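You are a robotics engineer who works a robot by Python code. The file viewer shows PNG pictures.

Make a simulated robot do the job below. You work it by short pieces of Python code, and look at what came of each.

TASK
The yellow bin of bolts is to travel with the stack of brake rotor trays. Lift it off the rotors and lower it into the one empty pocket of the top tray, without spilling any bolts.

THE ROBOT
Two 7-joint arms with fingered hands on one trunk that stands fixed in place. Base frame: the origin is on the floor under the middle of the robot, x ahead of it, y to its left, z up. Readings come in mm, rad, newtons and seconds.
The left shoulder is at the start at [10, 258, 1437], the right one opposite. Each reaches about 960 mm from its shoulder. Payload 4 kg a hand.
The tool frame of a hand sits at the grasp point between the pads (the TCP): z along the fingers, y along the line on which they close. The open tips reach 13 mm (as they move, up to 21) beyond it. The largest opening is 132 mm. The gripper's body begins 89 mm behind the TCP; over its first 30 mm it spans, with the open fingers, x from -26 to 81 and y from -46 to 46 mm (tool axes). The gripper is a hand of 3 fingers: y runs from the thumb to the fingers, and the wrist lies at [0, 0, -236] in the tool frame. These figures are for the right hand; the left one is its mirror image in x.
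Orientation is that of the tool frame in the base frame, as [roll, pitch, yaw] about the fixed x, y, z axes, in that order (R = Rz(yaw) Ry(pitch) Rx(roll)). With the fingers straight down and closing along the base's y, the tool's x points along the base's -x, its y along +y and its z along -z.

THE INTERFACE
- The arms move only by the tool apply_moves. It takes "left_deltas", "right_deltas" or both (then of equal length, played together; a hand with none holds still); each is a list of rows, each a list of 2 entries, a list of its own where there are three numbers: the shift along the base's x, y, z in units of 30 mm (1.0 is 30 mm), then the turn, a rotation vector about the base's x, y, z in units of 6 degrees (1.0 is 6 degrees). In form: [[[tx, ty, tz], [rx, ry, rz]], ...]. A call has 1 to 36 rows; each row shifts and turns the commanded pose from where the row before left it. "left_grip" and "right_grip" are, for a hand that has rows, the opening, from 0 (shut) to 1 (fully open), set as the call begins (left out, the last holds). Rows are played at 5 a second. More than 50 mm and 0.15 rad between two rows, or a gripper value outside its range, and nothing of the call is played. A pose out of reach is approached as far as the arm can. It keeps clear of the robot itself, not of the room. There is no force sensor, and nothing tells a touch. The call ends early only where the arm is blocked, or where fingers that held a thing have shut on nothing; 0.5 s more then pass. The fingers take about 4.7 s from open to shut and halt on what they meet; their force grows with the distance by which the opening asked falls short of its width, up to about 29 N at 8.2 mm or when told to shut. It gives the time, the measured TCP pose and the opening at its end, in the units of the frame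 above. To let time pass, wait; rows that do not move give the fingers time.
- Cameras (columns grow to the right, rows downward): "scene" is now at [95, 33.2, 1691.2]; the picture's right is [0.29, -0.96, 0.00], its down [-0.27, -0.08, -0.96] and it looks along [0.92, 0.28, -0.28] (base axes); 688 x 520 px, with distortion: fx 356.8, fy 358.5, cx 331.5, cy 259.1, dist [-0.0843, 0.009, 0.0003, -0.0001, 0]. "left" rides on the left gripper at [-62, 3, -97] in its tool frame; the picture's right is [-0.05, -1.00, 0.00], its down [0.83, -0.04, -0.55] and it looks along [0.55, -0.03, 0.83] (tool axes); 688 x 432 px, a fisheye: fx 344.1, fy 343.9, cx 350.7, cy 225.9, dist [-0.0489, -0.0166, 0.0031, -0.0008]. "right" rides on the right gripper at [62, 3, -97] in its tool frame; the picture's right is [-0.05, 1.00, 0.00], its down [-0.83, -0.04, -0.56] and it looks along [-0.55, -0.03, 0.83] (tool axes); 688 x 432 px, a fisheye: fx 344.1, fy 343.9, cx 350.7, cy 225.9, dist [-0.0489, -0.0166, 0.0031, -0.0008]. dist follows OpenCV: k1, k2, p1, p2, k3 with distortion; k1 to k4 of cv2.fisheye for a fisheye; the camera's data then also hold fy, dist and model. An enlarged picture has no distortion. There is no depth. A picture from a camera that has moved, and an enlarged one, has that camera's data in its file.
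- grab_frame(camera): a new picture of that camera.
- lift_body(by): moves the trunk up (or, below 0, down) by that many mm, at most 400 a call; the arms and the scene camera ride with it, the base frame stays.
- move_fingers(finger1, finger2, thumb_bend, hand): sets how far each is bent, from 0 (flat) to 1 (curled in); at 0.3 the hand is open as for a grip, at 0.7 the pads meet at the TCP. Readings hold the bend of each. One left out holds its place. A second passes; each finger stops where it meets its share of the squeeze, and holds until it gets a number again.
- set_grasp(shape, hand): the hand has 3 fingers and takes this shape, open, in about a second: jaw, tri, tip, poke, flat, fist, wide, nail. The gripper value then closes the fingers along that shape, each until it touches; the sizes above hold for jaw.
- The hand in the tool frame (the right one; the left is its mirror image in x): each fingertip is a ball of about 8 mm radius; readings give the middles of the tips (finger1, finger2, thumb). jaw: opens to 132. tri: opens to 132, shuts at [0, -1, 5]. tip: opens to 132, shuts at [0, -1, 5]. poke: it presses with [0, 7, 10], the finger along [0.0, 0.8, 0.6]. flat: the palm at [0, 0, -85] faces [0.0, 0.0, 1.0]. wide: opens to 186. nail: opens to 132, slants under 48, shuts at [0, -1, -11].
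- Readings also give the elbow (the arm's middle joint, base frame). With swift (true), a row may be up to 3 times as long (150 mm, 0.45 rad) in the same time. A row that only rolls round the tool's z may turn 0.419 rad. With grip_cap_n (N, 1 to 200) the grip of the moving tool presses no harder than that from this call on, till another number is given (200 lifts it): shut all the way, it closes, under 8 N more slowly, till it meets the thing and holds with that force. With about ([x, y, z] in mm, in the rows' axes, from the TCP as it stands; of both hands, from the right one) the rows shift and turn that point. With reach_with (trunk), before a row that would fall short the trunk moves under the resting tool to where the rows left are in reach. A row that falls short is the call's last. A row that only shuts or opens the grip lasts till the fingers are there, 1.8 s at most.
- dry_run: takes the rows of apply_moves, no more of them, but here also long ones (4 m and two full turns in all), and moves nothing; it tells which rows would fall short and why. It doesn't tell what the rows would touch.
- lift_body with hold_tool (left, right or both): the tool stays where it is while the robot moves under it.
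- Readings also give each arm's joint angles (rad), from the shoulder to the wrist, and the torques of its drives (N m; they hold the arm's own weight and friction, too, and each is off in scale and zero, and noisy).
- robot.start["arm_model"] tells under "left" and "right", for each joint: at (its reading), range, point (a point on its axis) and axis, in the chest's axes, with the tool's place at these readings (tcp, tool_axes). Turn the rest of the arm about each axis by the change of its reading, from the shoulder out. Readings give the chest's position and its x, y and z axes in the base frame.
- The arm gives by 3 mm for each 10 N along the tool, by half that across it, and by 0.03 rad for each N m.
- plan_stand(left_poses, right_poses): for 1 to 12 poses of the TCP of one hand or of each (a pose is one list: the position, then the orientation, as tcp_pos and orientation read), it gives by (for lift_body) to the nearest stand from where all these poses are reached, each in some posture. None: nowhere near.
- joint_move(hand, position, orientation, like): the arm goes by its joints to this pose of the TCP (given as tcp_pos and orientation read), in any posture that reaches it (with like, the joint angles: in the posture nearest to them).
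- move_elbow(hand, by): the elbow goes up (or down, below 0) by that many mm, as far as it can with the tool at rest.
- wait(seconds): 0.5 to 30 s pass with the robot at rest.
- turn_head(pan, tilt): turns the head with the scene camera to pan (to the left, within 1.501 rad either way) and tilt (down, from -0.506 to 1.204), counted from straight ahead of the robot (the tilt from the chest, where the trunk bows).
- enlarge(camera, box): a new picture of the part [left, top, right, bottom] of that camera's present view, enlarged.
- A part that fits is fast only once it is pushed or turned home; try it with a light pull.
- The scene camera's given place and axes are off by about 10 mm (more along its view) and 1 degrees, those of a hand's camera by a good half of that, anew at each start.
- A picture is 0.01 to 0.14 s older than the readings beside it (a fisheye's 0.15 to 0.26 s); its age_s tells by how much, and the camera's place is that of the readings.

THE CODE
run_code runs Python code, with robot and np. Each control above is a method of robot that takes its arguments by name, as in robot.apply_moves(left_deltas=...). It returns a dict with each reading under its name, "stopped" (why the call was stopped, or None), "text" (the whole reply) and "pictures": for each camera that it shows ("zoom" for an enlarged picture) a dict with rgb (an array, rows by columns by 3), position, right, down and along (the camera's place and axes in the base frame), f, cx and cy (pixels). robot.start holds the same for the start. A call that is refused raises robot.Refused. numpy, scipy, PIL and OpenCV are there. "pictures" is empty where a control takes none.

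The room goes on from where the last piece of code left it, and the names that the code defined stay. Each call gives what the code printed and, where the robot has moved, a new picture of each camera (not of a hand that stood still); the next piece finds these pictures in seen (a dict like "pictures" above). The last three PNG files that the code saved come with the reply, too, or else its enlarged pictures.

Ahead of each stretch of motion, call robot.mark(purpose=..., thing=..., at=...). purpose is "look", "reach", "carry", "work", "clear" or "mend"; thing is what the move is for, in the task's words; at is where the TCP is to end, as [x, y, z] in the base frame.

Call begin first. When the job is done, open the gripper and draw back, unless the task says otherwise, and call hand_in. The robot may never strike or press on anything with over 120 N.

Request:
begin()

```text
The code runs in /workdir/runs/start0.
time: 0.0
left_tcp_pos: [288.0, 300.3, 1671.5]
left_orientation: [-3.139, -0.002, -3.14]
left_gripper_width: 132.0
left_shape: jaw
left_bend: [0.3, 0.3, 0.3]
left_fingertips: [[-12.5, 73.9, 5.6], [11.7, 74.5, 4.0], [0.2, -75.4, 4.4]]
left_joint angles: [0.178, 2.56, 0.361, 1.491, -0.51, 2.007, -1.292]
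left_joint torques: [3.5, 5.68, 4.89, -5.98, 0.87, 0.0, -0.01]
left_elbow: [-11.6, 436.1, 1727.8]
right_tcp_pos: [339.4, -34.8, 1671.3]
right_orientation: [-3.141, 0.0, -3.141]
right_gripper_width: 131.8
right_shape: jaw
right_bend: [0.3, 0.3, 0.3]
right_fingertips: [[12.4, 74.2, 4.9], [-12.0, 73.7, 4.6], [-0.1, -75.4, 4.0]]
right_joint angles: [2.625, 0.304, -1.559, 1.37, 2.567, -2.011, -0.255]
right_joint torques: [10.94, 2.04, 4.35, -4.1, -1.03, 0.01, -0.01]
right_elbow: [173.2, -329.8, 1725.7]
trunk travel left (down, up): [-462.0, 0.0]
chest position: [-27.7, 1.2, 1435.2]
chest axes: [[1.0, -0.0002, -0.0012], [0.0002, 1.0, -0.001], [0.0012, 0.001, 1.0]]
head pan, tilt: [0.297, 0.283]
at 0 s; pictures: scene, right, left
```

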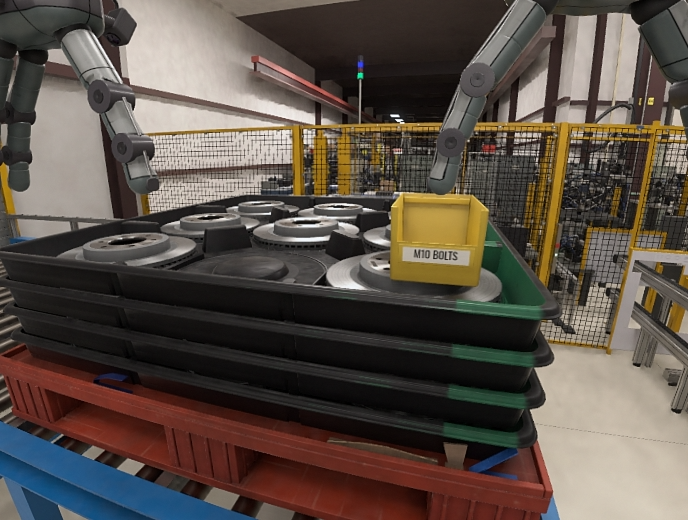

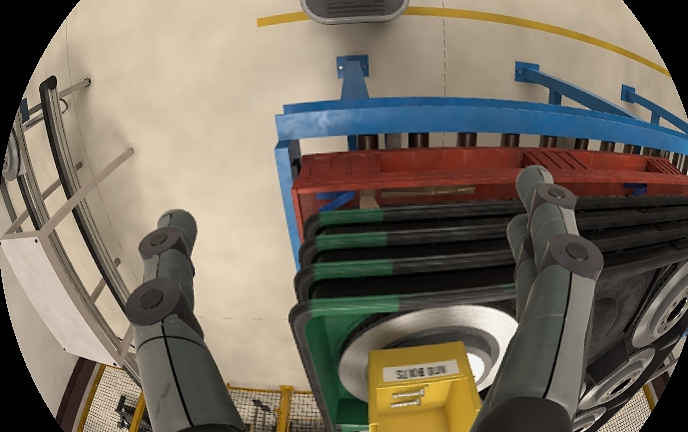

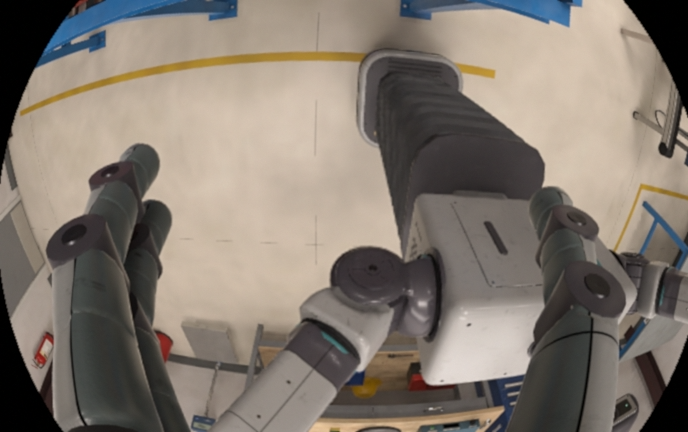

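```python
import cv2, pickle
from PIL import Image
S=robot.start
for k,v in S.items():
    if k not in('pictures','text'): print(k,v)
for c,p in S['pictures'].items():
    print(c,{k:v for k,v in p.items() if k!='rgb'})
z1=robot.enlarge(camera='scene',box=[360,170,520,310])
z2=robot.enlarge(camera='scene',box=[140,190,380,320])
z3=robot.enlarge(camera='right',box=[330,290,530,432])
```

```text
stopped None
time 0.0
left_tcp_pos [288.0, 300.3, 1671.5]
left_orientation [-3.139, -0.002, -3.14]
left_gripper_width 132.0
left_shape jaw
left_bend [0.3, 0.3, 0.3]
left_fingertips [[-12.5, 73.9, 5.6], [11.7, 74.5, 4.0], [0.2, -75.4, 4.4]]
left_joint angles [0.178, 2.56, 0.361, 1.491, -0.51, 2.007, -1.292]
left_joint torques [3.5, 5.68, 4.89, -5.98, 0.87, 0.0, -0.01]
left_elbow [-11.6, 436.1, 1727.8]
right_tcp_pos [339.4, -34.8, 1671.3]
right_orientation [-3.141, 0.0, -3.141]
right_gripper_width 131.8
right_shape jaw
right_bend [0.3, 0.3, 0.3]
right_fingertips [[12.4, 74.2, 4.9], [-12.0, 73.7, 4.6], [-0.1, -75.4, 4.0]]
right_joint angles [2.625, 0.304, -1.559, 1.37, 2.567, -2.011, -0.255]
right_joint torques [10.94, 2.04, 4.35, -4.1, -1.03, 0.01, -0.01]
right_elbow [173.2, -329.8, 1725.7]
trunk travel left (down, up) [-462.0, 0.0]
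chest position [-27.7, 1.2, 1435.2]
chest axes [[1.0, -0.0002, -0.0012], [0.0002, 1.0, -0.001], [0.0012, 0.001, 1.0]]
head pan, tilt [0.297, 0.283]
arm_model {'left': {'at': [0.17855, 2.55987, 0.36146, 1.49069, -0.51033, 2.00643, -1.29119], 'range': [[-1.15192, 2.96706], [-0.40143, 2.56563], [-2.56563, 2.56563], [0.03491, 2.51327], [-2.86234, 2.86234], [-2.00713, 2.00713], [-3.00197, 3.00197]], 'point': [[38.4, 183.2, 1.1], [38.4, 256.7, 1.1], [23.2, 312.6, 85.0], [15.7, 433.7, 291.8], [112.5, 421.8, 367.1], [315.0, 295.6, 474.0], [315.1, 295.7, 419.0]], 'axis': [[0.0, -1.0, -0.001], [0.9839, -0.0002, 0.1786], [0.1492, -0.5486, -0.8226], [0.4398, 0.782, -0.4417], [-0.8709, 0.251, -0.4226], [0.2765, 0.961, 0.0012], [-0.001, -0.0009, 1.0]], 'slides': [False, False, False, False, False, False, False], 'tcp': [315.3, 295.9, 237.7], 'tool_axes': [[-1.0, 0.0004, -0.001], [0.0004, 1.0, 0.0009], [0.001, 0.0009, -1.0]]}, 'right': {'at': [2.62585, 0.30439, -1.55945, 1.37061, 2.56773, -2.00992, -0.25552], 'range': [[-1.15192, 2.96706], [-0.40143, 2.56563], [-2.56563, 2.56563], [0.03491, 2.51327], [-2.86234, 2.86234], [-2.00713, 2.00713], [-3.00197, 3.00197]], 'point': [[38.4, -186.1, 0.7], [38.4, -259.6, 0.6], [86.3, -290.2, 85.2], [202.3, -331.6, 291.0], [243.1, -242.7, 365.8], [364.0, -37.6, 474.1], [364.1, -37.5, 419.1]], 'axis': [[0.0, -1.0, -0.001], [0.8704, 0.0005, -0.4923], [0.4697, -0.3006, 0.8301], [-0.872, -0.0114, 0.4893], [0.2283, 0.8748, 0.4272], [0.9674, -0.2533, 0.0018], [0.0023, 0.0017, -1.0]], 'slides': [False, False, False, False, False, False, False], 'tcp': [364.5, -37.2, 237.8], 'tool_axes': [[-1.0, 0.0005, -0.0023], [0.0005, 1.0, 0.0017], [0.0023, 0.0017, -1.0]]}}
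scene {'position': array([  95. ,   33.2, 1691.2]), 'right': array([ 2.925e-01, -9.563e-01,  6.000e-04]), 'down': array([-0.2684, -0.0827, -0.9597]), 'along': array([ 0.9178,  0.2806, -0.2809]), 'f': 356.8, 'cx': 331.5, 'cy': 259.1, 'fy': 358.5, 'dist': array([-0.0843,  0.009 ,  0.0003, -0.0001,  0.    ]), 'model': 'radial', 'age_s': 0.03}
right {'position': array([ 274.9,  -31. , 1770.2]), 'right': array([ 0.0525,  0.9986, -0.0015]), 'down': array([ 0.8303, -0.0428,  0.5557]), 'along': array([ 0.5549, -0.0304, -0.8314]), 'f': 344.1, 'cx': 350.7, 'cy': 225.9, 'fy': 343.9, 'dist': array([-0.0489, -0.0166,  0.0031, -0.0008]), 'model': 'fisheye', 'age_s': 0.231}
left {'position': array([ 350.9,  302.8, 1767.5]), 'right': array([ 5.070e-02, -9.987e-01,  7.000e-04]), 'down': array([-0.83  , -0.0418,  0.5563]), 'along': array([-0.5556, -0.0288, -0.831 ]), 'f': 344.1, 'cx': 350.7, 'cy': 225.9, 'fy': 343.9, 'dist': array([-0.0489, -0.0166,  0.0031, -0.0008]), 'model': 'fisheye', 'age_s': 0.197}
at 0 s; pictures: 002_zoom.png, 003_zoom.png, 004_zoom.png
```

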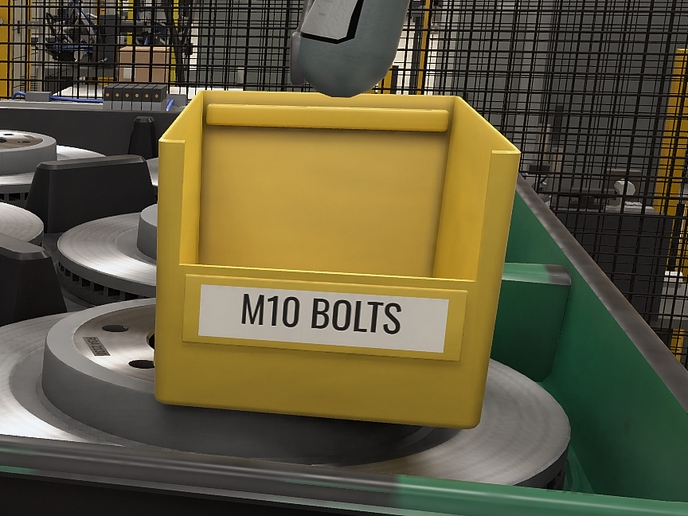

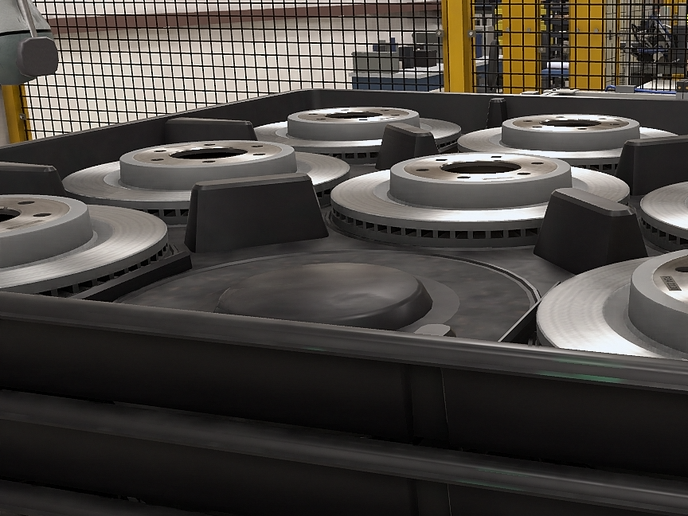

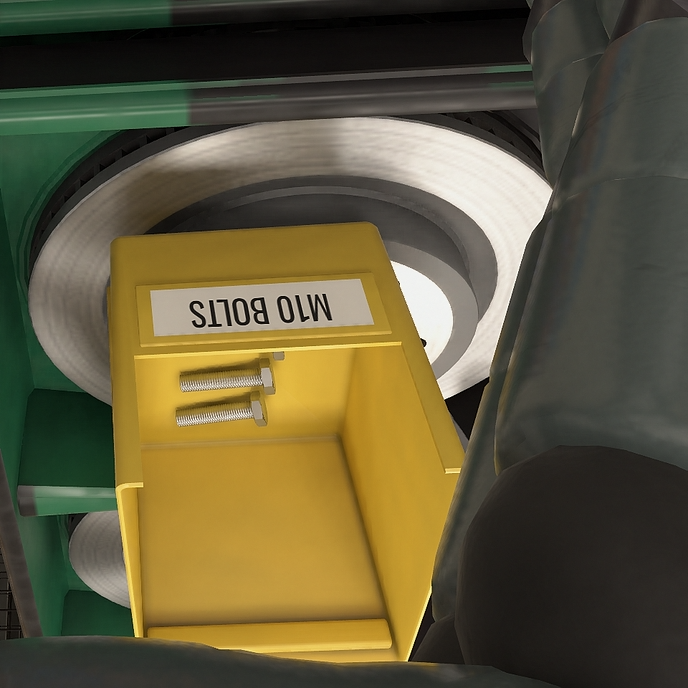

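```python
def ray(p,u,v):
    K=np.array([[p['f'],0,p['cx']],[0,p.get('fy',p['f']),p['cy']],[0,0,1.]])
    pt=np.array([[[u,v]]],float)
    m=p.get('model')
    if m=='fisheye': xy=cv2.fisheye.undistortPoints(pt,K,np.array(p['dist'],float))[0,0]
    elif m=='radial': xy=cv2.undistortPointsIter(pt,K,np.array(p['dist'],float),None,None,(3,100,1e-10))[0,0]
    else: xy=np.array([(u-K[0,2])/K[0,0],(v-K[1,2])/K[1,1]])
    d=xy[0]*np.array(p['right'])+xy[1]*np.array(p['down'])+np.array(p['along'])
    return np.array(p['position'],float),d/np.linalg.norm(d)
def proj(p,P):
    P=np.atleast_2d(P)-np.array(p['position'])
    C=np.stack([P@np.array(p['right']),P@np.array(p['down']),P@np.array(p['along'])],1)
    K=np.array([[p['f'],0,p['cx']],[0,p.get('fy',p['f']),p['cy']],[0,0,1.]])
    m=p.get('model')
    if m=='fisheye': return cv2.fisheye.projectPoints(C[None],np.zeros(3),np.zeros(3),K,np.array(p['dist'],float))[0][0]
    d=np.array(p['dist'],float) if m=='radial' else np.zeros(5)
    return cv2.projectPoints(C,np.zeros(3),np.zeros(3),K,d)[0][:,0]
def tri(*rs):
    A=np.zeros((3,3));b=np.zeros(3)
    for o,d in rs:
        M=np.eye(3)-np.outer(d,d);A+=M;b+=M@o
    X=np.linalg.solve(A,b)
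    return X,[round(float(np.linalg.norm(np.cross(X-o,d))),1) for o,d in rs]
def atz(r,z):
    o,d=r;return o+d*(z-o[2])/d[2]
np.set_printoptions(precision=1,suppress=True)
Z1=z1['pictures']['zoom'];Z2=z2['pictures']['zoom'];Z3=z3['pictures']['zoom']
for Z in(Z1,Z2,Z3): print({k:(v.tolist() if hasattr(v,'tolist') else v) for k,v in Z.items() if k!='rgb'})
pairs={'front top L':((159,141),(461,471)),'front top R':((520,152),(116,487)),
'lip L':((181,265),(402,344)),'lip R':((477,282),(135,352)),
'label TL':((201,285),(375,324)),'label TR':((449,298),(155,336)),'label BL':((198,335),(361,279)),'label BR':((444,352),(150,291)),
'bot L':((156,402),(375,223)),'bot R':((479,428),(112,239)),
'bar L':((206,106),(391,646)),'bar R':((448,112),(148,640))}
for k,(a,b) in pairs.items():
    print(k,*tri(ray(Z1,*a),ray(Z3,*b)))
```

```text
{'position': [95.0, 33.2, 1691.2], 'right': [0.2925, -0.9563, 0.0006], 'down': [-0.2684, -0.0827, -0.9597], 'along': [0.9178, 0.2806, -0.2809], 'f': 1284.3, 'cx': -57.0, 'cy': 329.0, 'age_s': 0.03}
{'position': [95.0, 33.2, 1691.2], 'right': [0.2925, -0.9563, 0.0006], 'down': [-0.2684, -0.0827, -0.9597], 'along': [0.9178, 0.2806, -0.2809], 'f': 999.2, 'cx': 551.4, 'cy': 269.9, 'age_s': 0.03}
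{'position': [274.9, -31.0, 1770.2], 'right': [0.0525, 0.9986, -0.0015], 'down': [0.8303, -0.0428, 0.5557], 'along': [0.5549, -0.0304, -0.8314], 'f': 877.0, 'cx': 61.8, 'cy': -99.0, 'age_s': 0.231}
front top L [ 653.5  104.8 1612.1] [2.1, 2.1]
front top R [ 638.6  -32.9 1618.3] [3.1, 3.1]
lip L [ 652.1   95.1 1560.3] [1.4, 1.4]
lip R [ 643.   -22.8 1564.6] [3.8, 3.8]
label TL [ 649.9   85.6 1552.4] [1.2, 1.2]
label TR [ 645.6  -13.4 1556.4] [3.6, 3.6]
label BL [ 652.6   86.2 1528.9] [1.6, 1.6]
label BR [ 650.7  -13.9 1531.8] [4.0, 4.0]
bot L [ 662.7  104.7 1492. ] [1.7, 1.7]
bot R [ 660.   -31.2 1496.8] [5.2, 5.2]
bar L [ 851.5  107.1 1607.5] [0.9, 0.9]
bar R [ 815.6  -19.3 1613.1] [2.2, 2.2]
at 0 s; pictures: none, as the robot has not moved
```

```python
Z4=robot.enlarge(camera='scene',box=[0,0,220,210])['pictures']['zoom']
Z5=robot.enlarge(camera='right',box=[520,200,688,432])['pictures']['zoom']
Z6=robot.enlarge(camera='scene',box=[310,190,570,340])['pictures']['zoom']
```

```text
at 0 s; pictures: 005_zoom.png, 006_zoom.png, 007_zoom.png
```

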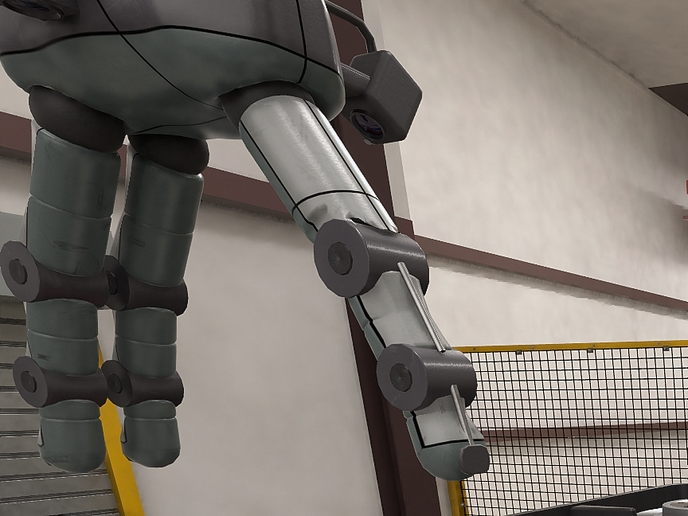

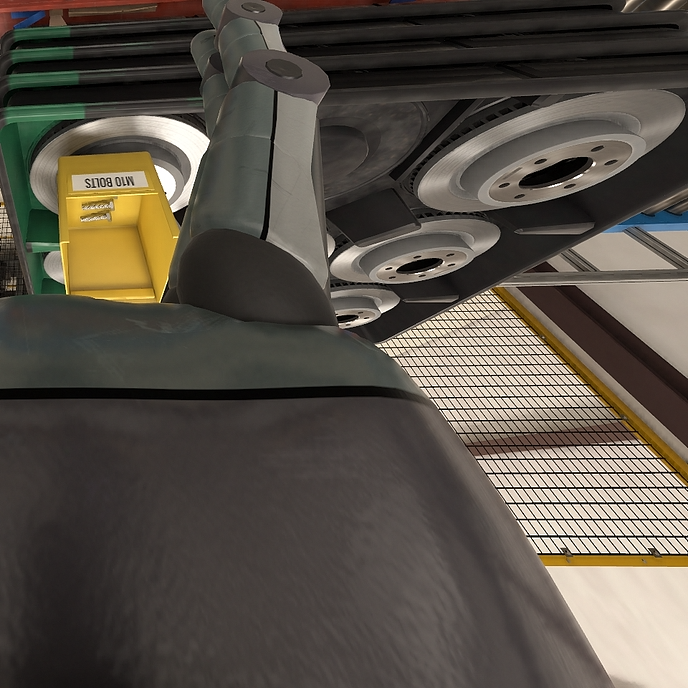

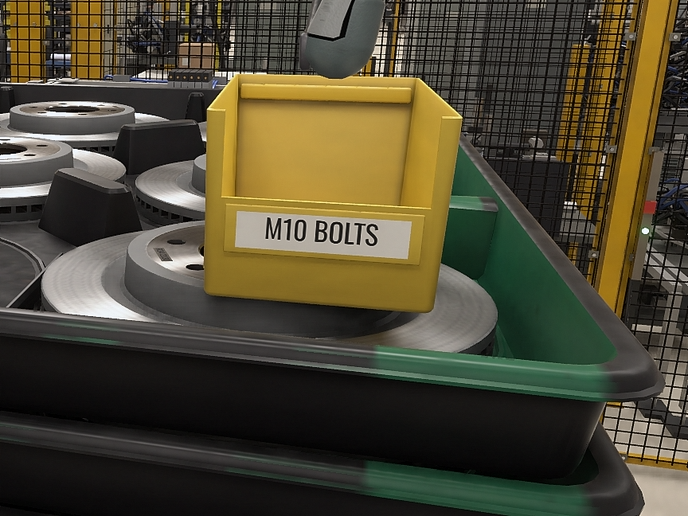

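```python
from scipy.spatial.transform import Rotation as Rot
def Rm(o): return Rot.from_euler('xyz',o).as_matrix()
def atx(r,x):
    o,d=r;return o+d*(x-o[0])/d[0]
RL=Rm(S['left_orientation']);PL=np.array(S['left_tcp_pos'])
RR=Rm(S['right_orientation']);PR=np.array(S['right_tcp_pos'])
tl=PL+np.array(S['left_fingertips'])@RL.T; tr=PR+np.array(S['right_fingertips'])@RR.T
print(proj(Z4,tl),proj(Z1,tr),proj(S['pictures']['right'],tr),proj(S['pictures']['left'],tl))
for n,uv in {'j2':(341,258),'j3':(400,377)}.items():
    print(n,RL.T@(atx(ray(Z4,*uv),288-13)-PL))
for n,uv in {'j1':(265,100),'tip':(450,450)}.items():
    print(n,RL.T@(atx(ray(Z4,*uv),288)-PL))
sc=S['pictures']['scene'];rc=S['pictures']['right']
print('rotor near-left',*tri(ray(sc,126,240.5),ray(Z5,556,171)))
print('rotor mid-left',*tri(ray(Z2,208,153),ray(Z5,419,265)))
print('divider top L',*tri(ray(Z2,196,184),ray(Z5,418,222)))
print('divider top R',*tri(ray(Z2,307,175),ray(Z5,357,243)))
for z in (1490,1495):
  print(z)
  for n,(Z,uv) in {'nearleft':(sc,(126,240.5)),'midleft':(Z2,(208,153)),'midmid':(Z2,(481,167)),'farleft':(Z2,(354,114)),'farmid':(Z2,(570,123))}.items():
    print(n,atz(ray(Z,*uv),z))
Z7=robot.enlarge(camera='right',box=[560,250,688,400])['pictures']['zoom']
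Z8=robot.enlarge(camera='scene',box=[0,190,230,320])['pictures']['zoom']
Z9=robot.enlarge(camera='scene',box=[190,225,340,305])['pictures']['zoom']
def gam(a,g=0.6): return (255*(a/255.)**g).astype(np.uint8)
for n,Z in (('a',Z7),('b',Z8),('c',Z9)): Image.fromarray(gam(Z['rgb'])).save(n+'.png')
```

```text
[[174.1 468. ]
 [ 95.3 468.9]
 [459.  478.4]] [[ 301.8  103.4]
 [ 309.2   88.1]
 [1346.7  121.2]] [[543.5 179.8]
 [530.2 233.1]
 [165.2 225.7]] [[153.2 178.7]
 [163.6 234. ]
 [538.2 225.4]]
j2 [ 13.2 -58.1 -58. ]
j3 [ 13.2 -72.3 -25.7]
j1 [   0.2  -24.8 -104.3]
tip [  0.1 -73.4  -4.3]
rotor near-left [ 761.1  777.2 1485.3] [5.3, 5.3]
rotor mid-left [1107.3  770.3 1488.4] [1.7, 1.7]
divider top L [ 886.3  623.8 1500.1] [4.4, 4.4]
divider top R [ 958.2  549.  1501.5] [2.1, 2.1]
1490
nearleft [ 759.1  778.9 1490. ]
midleft [1106.4  770.8 1490. ]
midmid [1116.8  427.1 1490. ]
farleft [1477.2  772.6 1490. ]
farmid [1480.6  428.9 1490. ]
1495
nearleft [ 742.5  760.4 1495. ]
midleft [1081.3  752.5 1495. ]
midmid [1091.4  417.3 1495. ]
farleft [1442.9  754.2 1495. ]
farmid [1446.1  419.1 1495. ]
at 0 s; pictures: a.png, b.png, c.png
```

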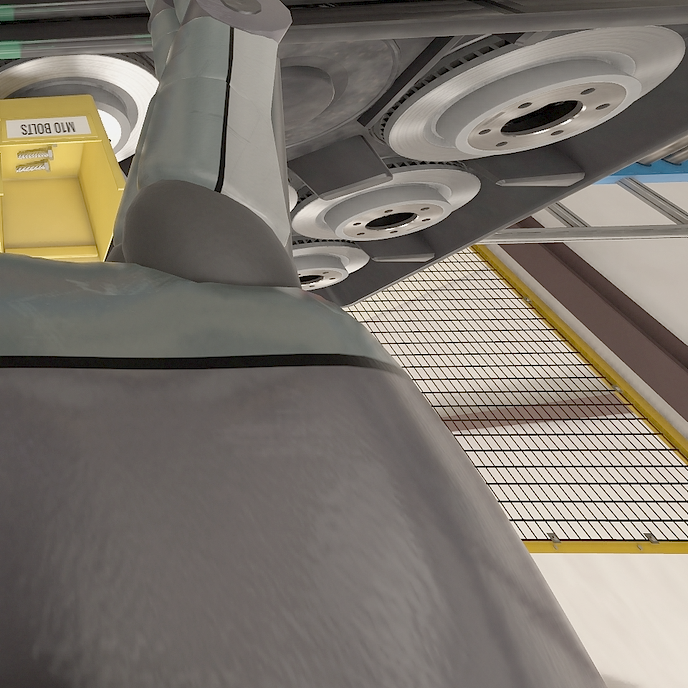

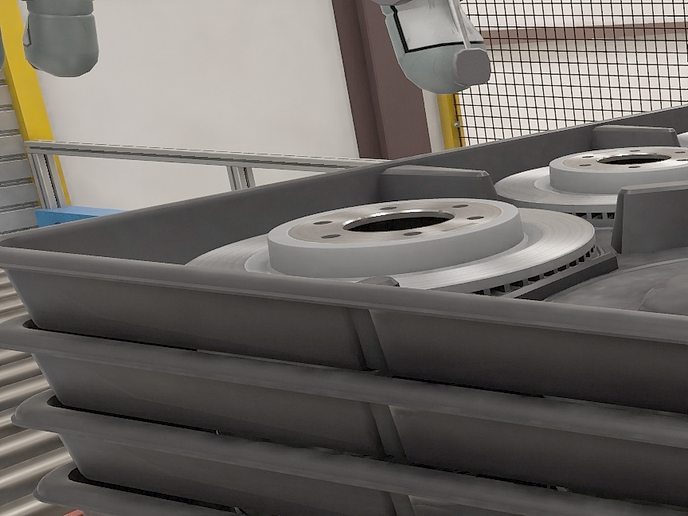

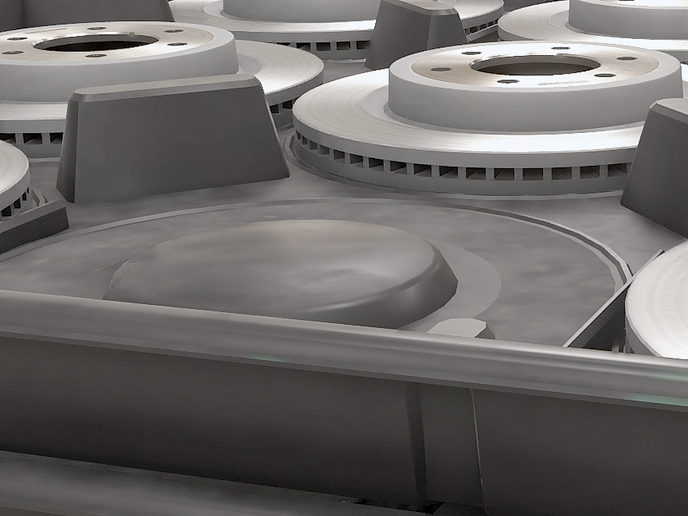

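```python
Z10=robot.enlarge(camera='scene',box=[400,0,580,205])['pictures']['zoom']
print(proj(Z10,tr))
# rectify on the plane of the near finger
ys=np.arange(110,-10,-0.2); zs=np.arange(-120,25,0.2)
Y,Zz=np.meshgrid(ys,zs)
P=PR+np.stack([np.full_like(Y,12),Y,Zz],-1).reshape(-1,3)@RR.T
uv=proj(Z10,P).reshape(Y.shape+(2,)).astype(np.float32)
im=cv2.remap(gam(Z10['rgb'],0.7),uv[...,0],uv[...,1],cv2.INTER_LINEAR)
for y in range(0,110,10):
    c=int((110-y)*5); cv2.line(im,(c,0),(c,724),(255,0,0),1); cv2.putText(im,str(y),(c+2,12),0,0.4,(255,255,0))
for z in range(-110,25,10):
    r=int((z+120)*5); cv2.line(im,(0,r),(600,r),(255,0,0),1); cv2.putText(im,str(z),(2,r-2),0,0.4,(255,255,0))
Image.fromarray(im).save('a.png'); Image.fromarray(Z10['rgb']).save('b.png')
```

```text
[[183.5 496.7]
 [188.1 487.1]
 [836.7 507.8]]
at 0 s; pictures: a.png, b.png
```

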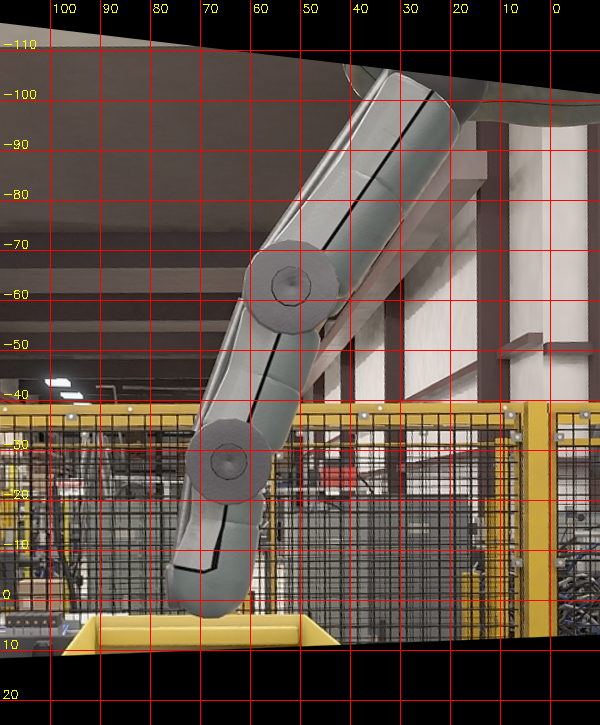

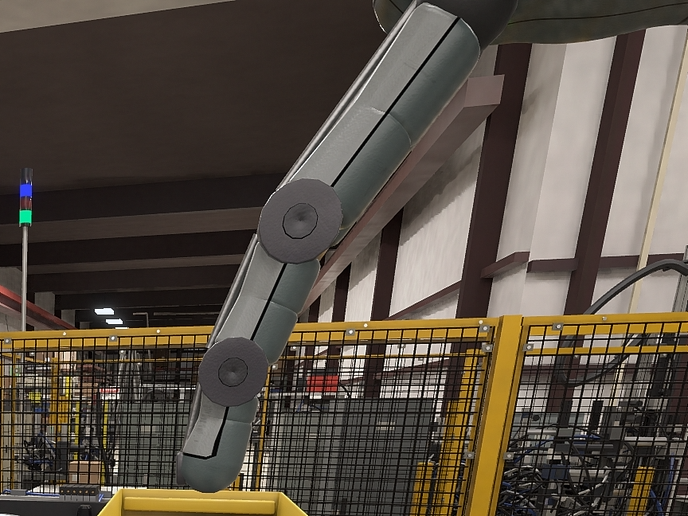

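```python
from scipy.optimize import least_squares
def adj(p,e):
    # e: shift (mm) and turn (deg) in camera axes
    A=np.stack([p['right'],p['down'],p['along']],1).astype(float)
    q=dict(p); q['position']=np.array(p['position'])+A@e[:3]
    B=A@Rot.from_rotvec(np.radians(e[3:])).as_matrix()
    q['right'],q['down'],q['along']=B.T
    return q
def binpts(b):
    x,y,z,yaw,W,L,H,hl,wl,lw,l0,l1=b
    loc={'FTL':(-L/2,W/2,H),'FTR':(-L/2,-W/2,H),'BTL':(L/2,W/2,H),'BTR':(L/2,-W/2,H),
     'lipL':(-L/2,wl/2,hl),'lipR':(-L/2,-wl/2,hl),'aTL':(-L/2-1,lw/2,l1),'aTR':(-L/2-1,-lw/2,l1),'aBL':(-L/2-1,lw/2,l0),'aBR':(-L/2-1,-lw/2,l0),
     'FBL':(-L/2+1,W/2-1,1),'FBR':(-L/2+1,-W/2+1,1)}
    R=Rot.from_euler('z',yaw,degrees=True).as_matrix()
    return {k:np.array([x,y,z])+R@np.array(v) for k,v in loc.items()}
obs=[]
for k,uv in {'FTL':(159,141),'FTR':(520,153),'BTL':(200,91),'BTR':(458,96),'lipL':(181,266),'lipR':(477,283),'aTL':(201,285),'aTR':(449,298),'aBL':(198,335),'aBR':(444,352),'FBL':(156,402),'FBR':(479,428)}.items(): obs.append(('scene',Z1,k,uv,1.5))
for k,uv in {'FTL':(462,468),'FTR':(115,485),'lipL':(402,342),'lipR':(135,349),'aTL':(375,324),'aTR':(155,336),'aBL':(361,279),'aBR':(150,291),'FBL':(375,223),'FBR':(112,239)}.items(): obs.append(('right',Z3,k,uv,1.5))
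obs+=[('scene',Z10,tr[0],(209,462),3),('scene',Z4,tl[2],(452,450),5),('scene',Z4,tl[0],(152,443),5),('scene',Z4,tl[1],(72,443),5)]
CI={'scene':0,'right':1,'left':2}
sig=np.array([7,7,10,.7,.7,.7]+[4,4,5,.4,.4,.4]*2)
def res(v):
    e=v[:18].reshape(3,6);bp=binpts(v[18:30]);r=[v[:18]/sig]
    for c,p,k,uv,s in obs:
        P=bp[k] if isinstance(k,str) else k
        r.append((proj(adj(p,e[CI[c]]),P)[0]-uv)/s)
    return np.concatenate(r)
v0=np.r_[np.zeros(18),745,37,1490,0,138,190,120,68,118,100,37,61]
sol=least_squares(res,v0);v=sol.x
print(v[:18].reshape(3,6),v[18:],sol.cost)
print(np.sqrt(np.diag(np.linalg.inv(sol.jac.T@sol.jac)))[18:])
print(sol.fun[18:].reshape(-1,2).T)
R0=np.diag([-1.,1,-1])
def Rt(th,yaw=0): return Rot.from_euler('z',yaw,degrees=True).as_matrix()@Rot.from_euler('y',-th,degrees=True).as_matrix()@R0
def row(p0,Ra,p1,Rb): return [((np.array(p1)-p0)/30).tolist(),(np.degrees(Rot.from_matrix(Rb@Ra.T).as_rotvec())/6).tolist()]
for th in (34,38,42):
    W=[(PL,RL)]+[(np.array(p,float),Rt(th)) for p in ([700,42,1655],[740,42,1598],[735,42,1640],[750,428,1640],[760,428,1540])]
    print(th,robot.dry_run(left_deltas=[row(*W[i],*W[i+1]) for i in range(len(W)-1)])['text'])
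```

```text
[[-1.   5.7 13.4 -0.2 -0.5  0.2]
 [-0.9 -0.7 -8.8  0.  -0.4 -0. ]
 [-0.   0.  -0.   0.   0.  -0. ]] [ 808.9   48.  1470.3    2.5  149.8  224.3  126.4   68.4  129.7  108.9
   36.2   60.8] 32.64860417067061
[18.1  3.   6.1  0.4  4.   8.5  3.3  1.8  3.5  2.9  1.1  1.6]
[[ 2.7 -1.7 -0.5  0.1 -1.1 -0.2 -0.   0.7  0.2  0.1 -1.4  1.3  1.9  2.6
  -1.8 -0.8 -1.1 -1.1 -0.9 -0.2  1.8 -1.   0.2 -1.1  0.8 -0.1]
 [ 0.4  0.1 -0.5  0.1  0.4  0.3 -0.4  0.8  0.   0.  -0.9 -0.3  1.1 -1.6
  -1.   2.5  0.9 -0.1  0.6 -0.3 -0.7 -1.6 -0.4 -0.1  0.5  0.4]]
34 left hand would fall short: row 1, 2, 3, 4, 5 (row 1: joint 2, 6 at its end (1 is at the shoulder); short by 288.0 mm and 0.349 rad; another posture of the arm reaches the last pose; with reach_with the robot looks for a place from which the rows are in reach)
left fingertips at the last pose, as now bent (base frame): [[772.0, 499.0, 1544.0], [752.0, 499.0, 1531.0], [761.0, 350.0, 1538.0]]
38 left hand would fall short: row 1, 2, 3, 4, 5 (row 1: joint 2, 6 at its end (1 is at the shoulder); short by 280.0 mm and 0.384 rad; another posture of the arm reaches the last pose; with reach_with the robot looks for a place from which the rows are in reach)
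left fingertips at the last pose, as now bent (base frame): [[772.0, 499.0, 1545.0], [753.0, 499.0, 1530.0], [762.0, 350.0, 1538.0]]
42 left hand would fall short: row 1, 2, 3, 4, 5 (row 1: joint 2 at its end (1 is at the shoulder); short by 272.0 mm and 0.401 rad; another posture of the arm reaches the last pose; with reach_with the robot looks for a place from which the rows are in reach)
left fingertips at the last pose, as now bent (base frame): [[771.0, 499.0, 1546.0], [754.0, 499.0, 1530.0], [762.0, 350.0, 1538.0]]
at 0 s; pictures: scene
```

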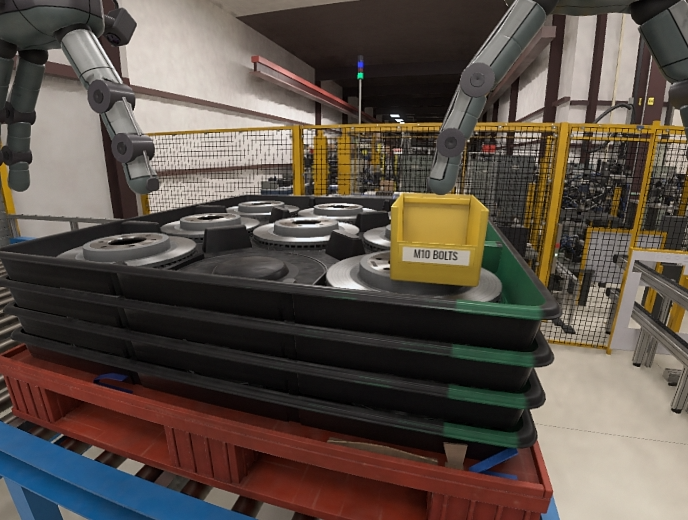

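```python
def binpts(b):
    x,y,z,yaw,W,L,H,hl,wl,lw,l0,l1,t=b
    f=lambda h:-L/2+t*(1-h/H)
    loc={'FTL':(-L/2,W/2,H),'FTR':(-L/2,-W/2,H),'BTL':(L/2,W/2,H),'BTR':(L/2,-W/2,H),
     'lipL':(f(hl),wl/2,hl),'lipR':(f(hl),-wl/2,hl),'aTL':(f(l1)-1,lw/2,l1),'aTR':(f(l1)-1,-lw/2,l1),'aBL':(f(l0)-1,lw/2,l0),'aBR':(f(l0)-1,-lw/2,l0),
     'FBL':(f(0),W/2-t,1),'FBR':(f(0),-W/2+t,1),'BBL':(-f(0),W/2-t,1),'BBR':(-f(0),-W/2+t,1)}
    R=Rot.from_euler('z',yaw,degrees=True).as_matrix()
    return {k:np.array([x,y,z])+R@np.array(v) for k,v in loc.items()}
free=[[('scene',Z8,(400,220)),('right',Z7,(543,117))],[('scene',Z9,(97,42)),('right',Z7,(392,220))],
      [('scene',Z9,(76,93)),('right',Z7,(392,176))],[('scene',Z9,(258,77)),('right',Z7,(322,199))]]
def res(v):
    e=v[:18].reshape(3,6);bp=binpts(v[18:31]);r=[v[:18]/sig]
    for c,p,k,uv,s in obs:
        P=bp[k] if isinstance(k,str) else k
        r.append((proj(adj(p,e[CI[c]]),P)[0]-uv)/s)
    for i,f in enumerate(free):
        q=[adj(p,e[CI[c]]) for c,p,uv in f]
        X,_=tri(*[ray(qq,*ff[2]) for qq,ff in zip(q,f)])
        for qq,ff in zip(q,f): r.append((proj(qq,X)[0]-ff[2])/2)
        if i<2: r.append([(X[2]-v[20])/2])
    return np.concatenate(r)
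v0=np.r_[np.zeros(18),745,37,1490,0,138,190,120,68,118,100,37,61,2]
sol=least_squares(res,v0);v=sol.x
print(v[:18].reshape(3,6),v[18:],sol.cost)
print(np.sqrt(np.diag(np.linalg.inv(sol.jac.T@sol.jac)))[18:])
print(sol.fun[18:])
M=S['arm_model']['left'];CP=np.array(S['chest position']);CA=np.array(S['chest axes']).T
def fk(q,M=M):
    R=np.eye(3);t=np.zeros(3);pts=[]
    for i in range(7):
        a=np.array(M['axis'][i]);p=np.array(M['point'][i]);pts.append(CP+CA@(R@p+t))
        Ri=Rot.from_rotvec(a/np.linalg.norm(a)*(q[i]-M['at'][i])).as_matrix()
        t=R@(p-Ri@p)+t;R=R@Ri
    return CP+CA@(R@np.array(M['tcp'])+t),CA@R@np.array(M['tool_axes']).T,pts
lo,hi=np.array(M['range']).T
def ik(p,R,q0,w=0.5):
    def f(q):
        a,b,_=fk(q);return np.r_[a-p,300*Rot.from_matrix(b@R.T).as_rotvec(),w*(q-q0)]
    s=least_squares(f,np.clip(q0,lo+.01,hi-.01),bounds=(lo,hi));return s.x,np.linalg.norm(s.fun[:6])
rng=np.random.default_rng(0)
np.set_printoptions(precision=2,suppress=True)
for k in range(10):
    q0=np.array(M['at']) if k==0 else rng.uniform(lo,hi)
    q,e=ik(np.array([690,42,1660.]),Rt(42),q0)
    print(q,round(e,1),fk(q)[2][3].round())
```

```text
[[-0.8  6.9 13.8  0.1 -0.5  0. ]
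 [-0.5  0.1 -9.6 -0.2 -0.4  0.1]
 [-0.   0.  -0.   0.   0.   0. ]] [ 815.    48.4 1472.6    2.5  151.4  235.1  126.8   68.5  129.9  109.1
   35.9   60.7    2.6] 28.89760465570399
[17.5  2.8  5.2  0.3  3.8  9.3  3.1  1.7  3.3  2.7  1.   1.5  0.4]
[ 1.7 -0.  -0.3  0.  -0.1 -0.3 -0.1  0.4 -1.1  0.3 -0.2  0.4 -0.1 -0.5
  0.7  0.9  0.1 -0.  -0.1  0.2 -0.2 -1.1 -0.3 -0.4  3.4  0.5  1.6 -1.7
 -1.9 -1.2 -0.8  2.6 -1.1  0.8 -1.1 -0.  -1.   0.6 -0.3 -0.   0.5 -0.5
  0.1 -1.3  0.2 -0.2 -1.1 -0.2  0.8  0.3 -0.1  0.1  0.4  0.5  0.7  0.2
  1.  -0.2 -0.1 -0.1 -0.1 -0.6  0.1  0.2  0.1  0.1 -0.4 -0.3 -0.2 -0.1]
[-0.93  2.57  1.58  1.3  -1.61  1.28 -0.85] 112.1 [ 253.  416. 1616.]
[ 2.6  -0.14 -2.47  0.87  2.48 -1.16  2.23] 0.0 [ 203.  191. 1710.]
[ 1.89 -0.11 -0.35  0.66 -2.86  1.8  -1.26] 0.0 [ 320.  209. 1571.]
[ 2.24 -0.4   2.57  0.03 -2.57 -1.52  1.95] 21.3 [ 277.  141. 1614.]
[-0.93  2.57  1.55  1.64  1.44 -1.3   2.65] 103.6 [ 253.  416. 1617.]
[ 2.24 -0.4   2.57  0.03 -2.57 -1.52  1.95] 21.3 [ 277.  141. 1614.]
[-0.93  2.57  1.58  1.3  -1.61  1.28 -0.85] 112.1 [ 253.  416. 1616.]
[ 2.07  0.02 -0.98  0.55 -2.19  1.65 -1.13] 0.0 [ 302.  237. 1613.]
[ 2.14  0.04 -1.26  0.53 -1.91  1.58 -1.1 ] 0.0 [ 292.  241. 1629.]
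[-0.93  2.57  1.58  1.3  -1.61  1.28 -0.85] 112.1 [ 253.  416. 1616.]
at 0 s; pictures: none, as the robot has not moved
```

```python
Z11=robot.enlarge(camera='scene',box=[400,290,580,520])['pictures']['zoom']
Z12=robot.enlarge(camera='right',box=[270,140,450,330])['pictures']['zoom']
Z13=robot.enlarge(camera='right',box=[470,150,600,280])['pictures']['zoom']
print(proj(Z13,tr))
```

```text
[[  328.62   214.68]
 [  256.93   421.17]
 [-1129.43   393.23]]
at 0 s; pictures: 016_zoom.png, 017_zoom.png, 018_zoom.png
```

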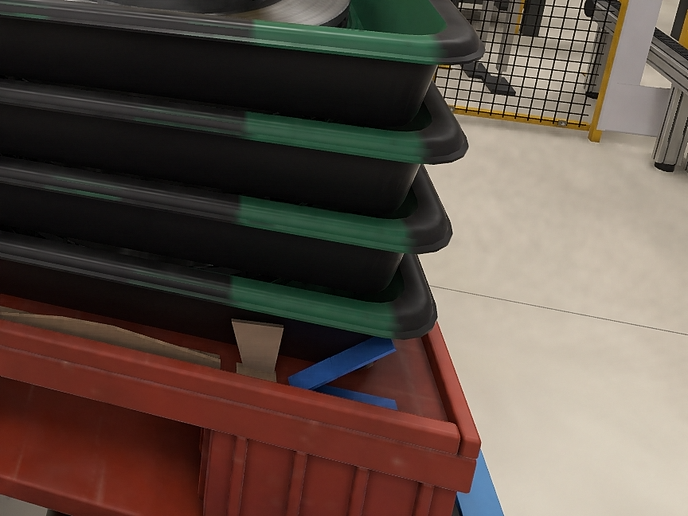

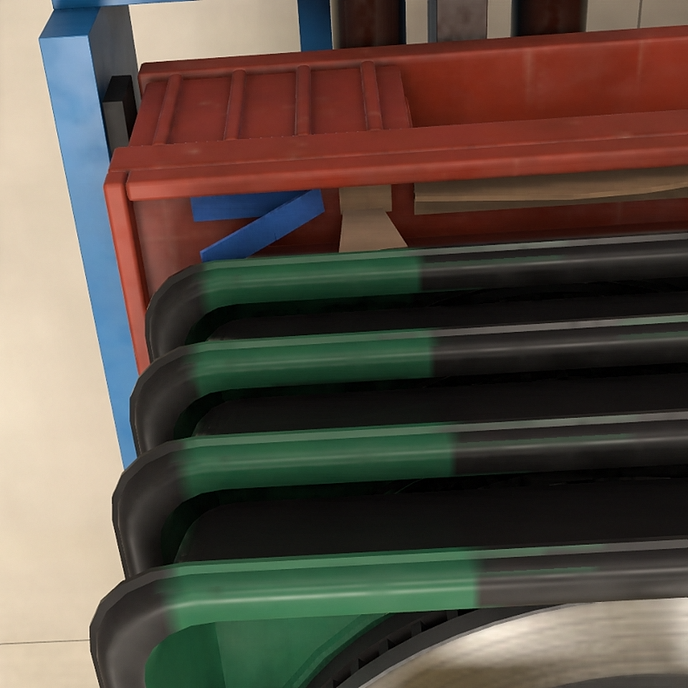

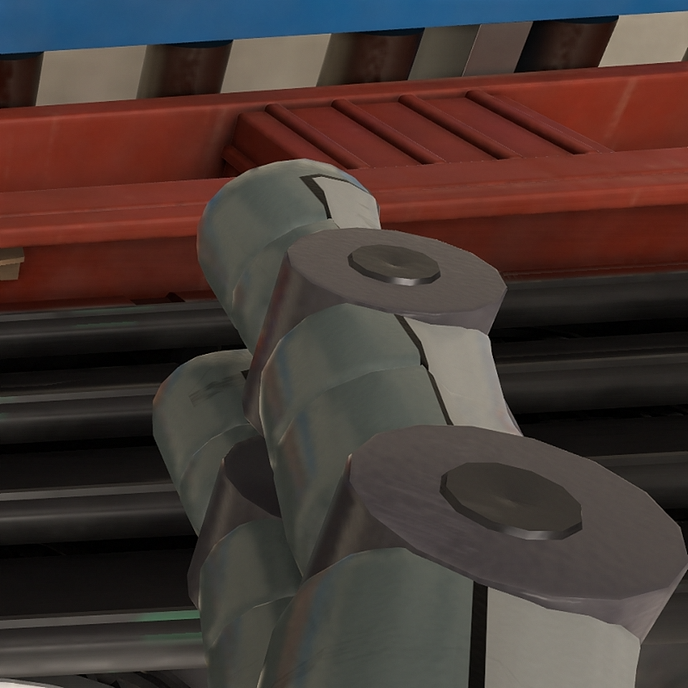

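```python
L0a=robot.enlarge(camera='left',box=[40,120,200,290])['pictures']['zoom']
obs=[o for o in obs if not(o[0]=='right' and isinstance(o[2],str) and o[2]=='FTL')]
obs+=[('right',Z13,tr[0],(288,235),8),('right',Z13,tr[1],(228,420),8),('right',rc,tr[2],(177,227),2)]
free+=[[('scene',Z11,(288,379)),('right',Z12,(324,210))],[('scene',Z11,(396,402)),('right',Z12,(193,220))],
       [('scene',Z11,(220,356)),('right',Z12,(415,214))],[('scene',Z11,(461,424)),('right',Z12,(128,198))],
       [('scene',Z11,(250,44)),('right',Z12,(473,548))],[('scene',Z11,(243,139)),('right',Z12,(451,424))]]
sol=least_squares(res,v);v=sol.x
print(v[:18].reshape(3,6),v[18:],sol.cost)
print(np.sqrt(np.diag(np.linalg.inv(sol.jac.T@sol.jac)))[18:])
robot.mark(purpose='reach',thing='yellow bin of bolts',at=[745,48,1660])
r=robot.set_grasp(shape='wide',hand='left');print(r['text'])
Z14=robot.enlarge(camera='scene',box=[0,0,220,210])['pictures']['zoom']
L1a=robot.enlarge(camera='left',box=[20,120,200,300])['pictures']['zoom']
```

```text
[[-1.24  7.49 13.37  0.24 -0.44 -0.03]
 [-0.79 -0.34 -8.18  0.11 -0.16  0.17]
 [ 0.    0.    0.    0.    0.    0.  ]] [ 801.78   47.31 1478.31    2.3   149.45  236.83  124.16   66.96  126.52
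  106.36   35.16   59.44    3.47] 18.217880654890443
[7.79 1.76 2.62 0.27 1.71 7.32 1.38 0.88 1.55 1.26 0.66 0.81 0.47]
time: 0.9
left_tcp_pos: [287.7, 300.2, 1671.6]
left_orientation: [-3.139, -0.002, -3.14]
left_gripper_width: 184.8
left_shape: wide
left_bend: [0.03, 0.03, 0.0]
left_fingertips: [[-12.0, 101.3, -12.3], [12.0, 100.5, -12.1], [-0.1, -102.9, -14.8]]
left_joint angles: [0.178, 2.559, 0.361, 1.491, -0.51, 2.007, -1.292]
left_joint torques: [3.44, 5.98, 4.62, -5.95, 0.84, -0.01, -0.02]
left_elbow: [-13.4, 436.1, 1726.3]
right_tcp_pos: [339.5, -34.8, 1671.2]
right_orientation: [-3.14, 0.0, -3.141]
right_gripper_width: 131.8
right_shape: jaw
right_bend: [0.3, 0.3, 0.3]
right_fingertips: [[12.4, 74.2, 4.9], [-12.0, 73.7, 4.6], [-0.1, -75.4, 4.0]]
right_joint angles: [2.625, 0.304, -1.56, 1.37, 2.567, -2.011, -0.255]
right_joint torques: [11.09, 1.95, 4.22, -3.9, -1.04, 0.05, -0.02]
right_elbow: [173.2, -329.8, 1725.7]
trunk travel left (down, up): [-462.0, 0.0]
chest position: [-27.7, 1.2, 1435.2]
chest axes: [[1.0, 0.0, -0.0012], [0.0, 1.0, -0.001], [0.0012, 0.001, 1.0]]
head pan, tilt: [0.297, 0.283]
at 1 s; pictures: scene, left, 019_zoom.png, 021_zoom.png, 022_zoom.png
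```

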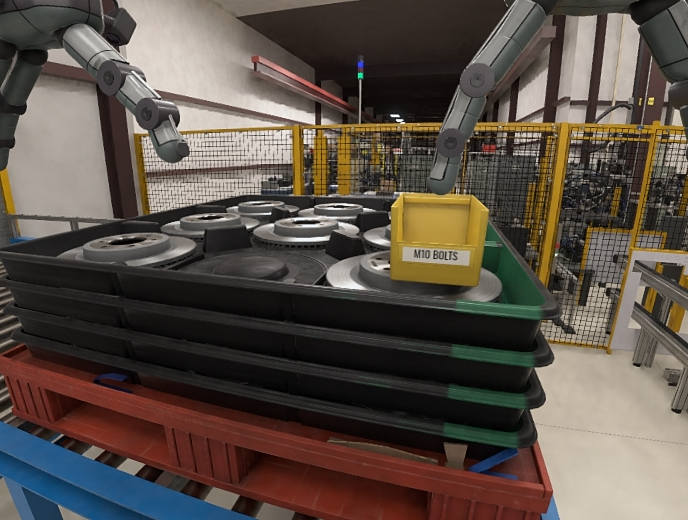

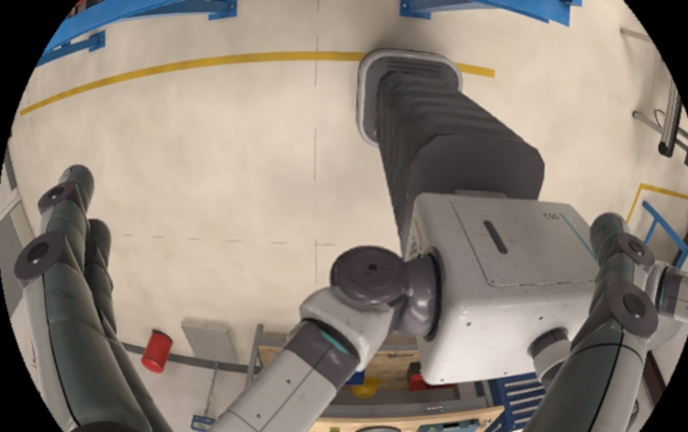

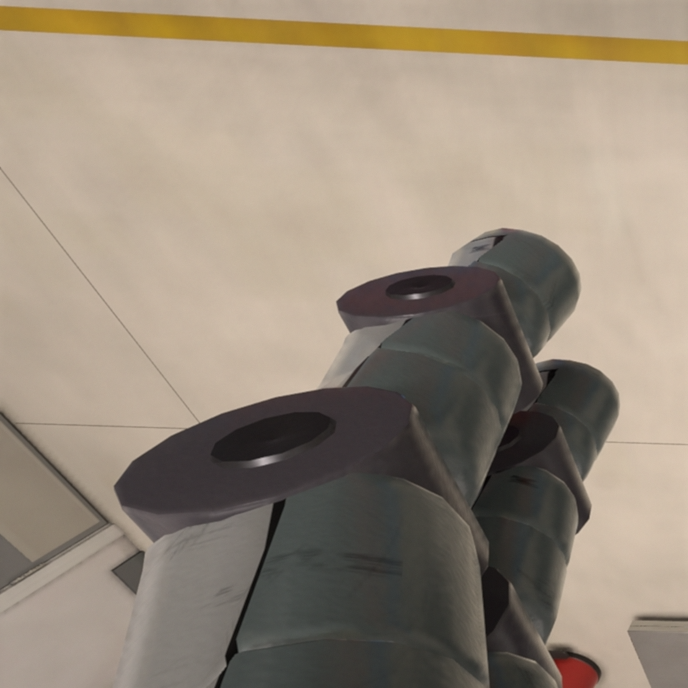

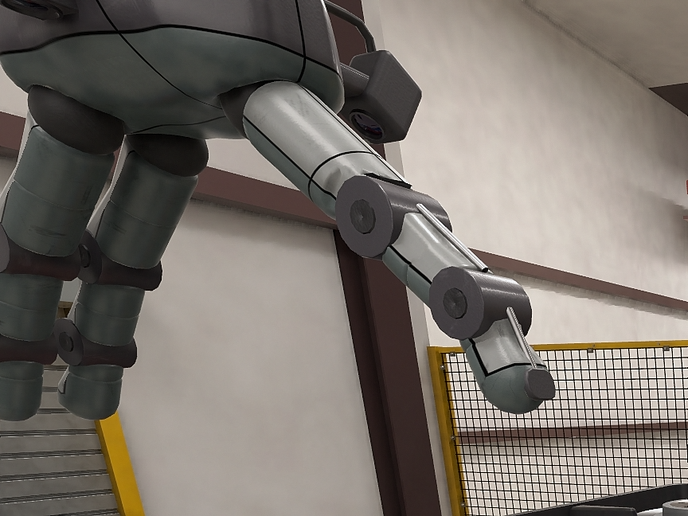

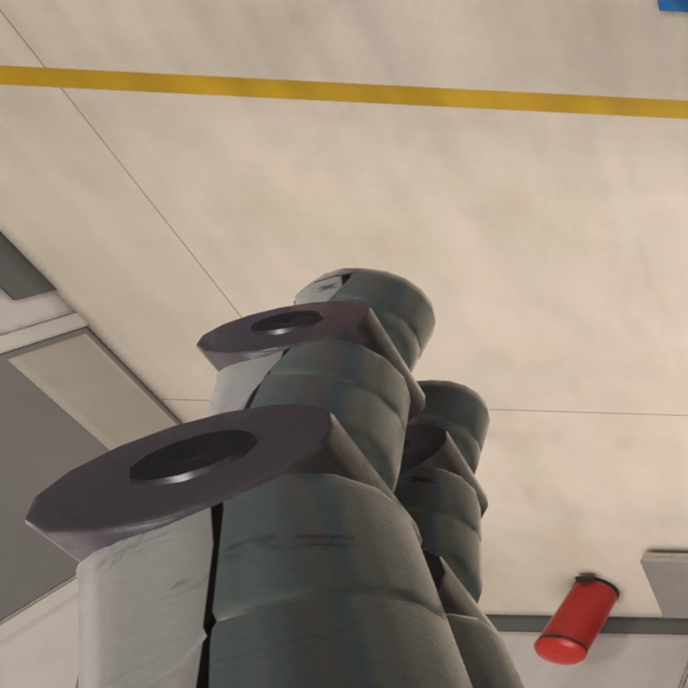

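```python
E=v[:18].reshape(3,6)
tlw=PL+np.array(r['left_fingertips'])@RL.T
for Z,pts,T in ((Z4,[(341,258),(400,377)],tl),(Z14,[(362,215),(454,304)],tlw)):
    q=adj(Z,E[0]); J=[RL.T@(atx(ray(q,*uv),288-12)-PL) for uv in pts]+[RL.T@(T[2]-PL)]
    print(np.array(J),[np.degrees(np.arctan2(J[i][1]-J[i+1][1],J[i+1][2]-J[i][2])) for i in range(2)],proj(q,T))
q=adj(Z10,E[0]);J=[RR.T@(atx(ray(q,*uv),339.4-24)-PR) for uv in ((298,219),(233,372))]+[RR.T@(atx(ray(q,209,462),339.4-12)-PR)]
print(np.array(J),[np.degrees(np.arctan2(J[i+1][1]-J[i][1],J[i+1][2]-J[i][2])) for i in range(2)])
qn=np.array([2.07,0.02,-0.98,0.55,-2.19,1.65,-1.13])
for th in (44,46,48,50,52,55):
    for p in ([800,47,1590],[805,450,1540]):
        qq,e=ik(np.array(p,float),Rt(th,2.3),qn);print(th,p,qq,round(e,1))
for n,(Z,uv) in {'nearleft':(Z8,(400,220)),'midleft':(Z2,(208,153)),'midmid':(Z2,(481,167)),'farleft':(Z2,(354,114)),'farmid':(Z2,(570,123))}.items():
    print(n,atz(ray(adj(Z,E[0]),*uv),v[20]))
```

```text
[[ 12.19 -61.03 -46.69]
 [ 12.15 -74.8  -15.69]
 [  0.2  -75.4    4.4 ]] [np.float64(23.94273934538052), np.float64(1.7181726162189652)] [[156.17 444.78]
 [ 72.03 443.42]
 [447.27 448.75]]
[[  12.23  -70.83  -56.59]
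 [  12.22  -96.98  -33.7 ]
 [  -0.1  -102.9   -14.8 ]] [np.float64(48.798030917697915), np.float64(17.39612692206419)] [[ 92.76 395.11]
 [  8.92 394.89]
 [515.46 380.4 ]]
[[ 23.96  59.55 -48.88]
 [ 23.96  70.43 -16.76]
 [ 11.96  74.29   4.94]] [np.float64(18.717971942250678), np.float64(10.076345118882495)]
44 [800, 47, 1590] [ 1.99 -0.18 -0.38  0.13 -2.86  1.33 -1.3 ] 16.3
44 [805, 450, 1540] [ 1.9   0.45 -0.89  0.22 -2.15  1.28 -1.81] 0.0
46 [800, 47, 1590] [ 1.99 -0.19 -0.39  0.13 -2.86  1.3  -1.29] 10.4
46 [805, 450, 1540] [ 1.84  0.52 -0.89  0.38 -2.13  1.28 -1.75] 0.0
48 [800, 47, 1590] [ 1.99 -0.19 -0.41  0.13 -2.86  1.28 -1.29] 4.6
48 [805, 450, 1540] [ 1.8   0.56 -0.89  0.48 -2.12  1.26 -1.71] 0.0
50 [800, 47, 1590] [ 2.02 -0.18 -0.95  0.1  -2.33  1.23 -1.26] 0.0
50 [805, 450, 1540] [ 1.77  0.6  -0.89  0.56 -2.11  1.24 -1.68] 0.0
52 [800, 47, 1590] [ 1.96 -0.07 -1.03  0.33 -2.31  1.27 -1.16] 0.0
52 [805, 450, 1540] [ 1.74  0.63 -0.88  0.63 -2.1   1.21 -1.65] 0.0
55 [800, 47, 1590] [ 1.92 -0.   -1.06  0.5  -2.33  1.27 -1.08] 0.0
55 [805, 450, 1540] [ 1.69  0.68 -0.88  0.72 -2.1   1.17 -1.62] 0.0
nearleft [ 780.27  802.64 1478.31]
midleft [1144.92  808.12 1478.31]
midmid [1153.17  451.   1478.31]
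farleft [1537.83  818.14 1478.31]
farmid [1536.74  458.54 1478.31]
at 1 s; pictures: none, as the robot has not moved
```

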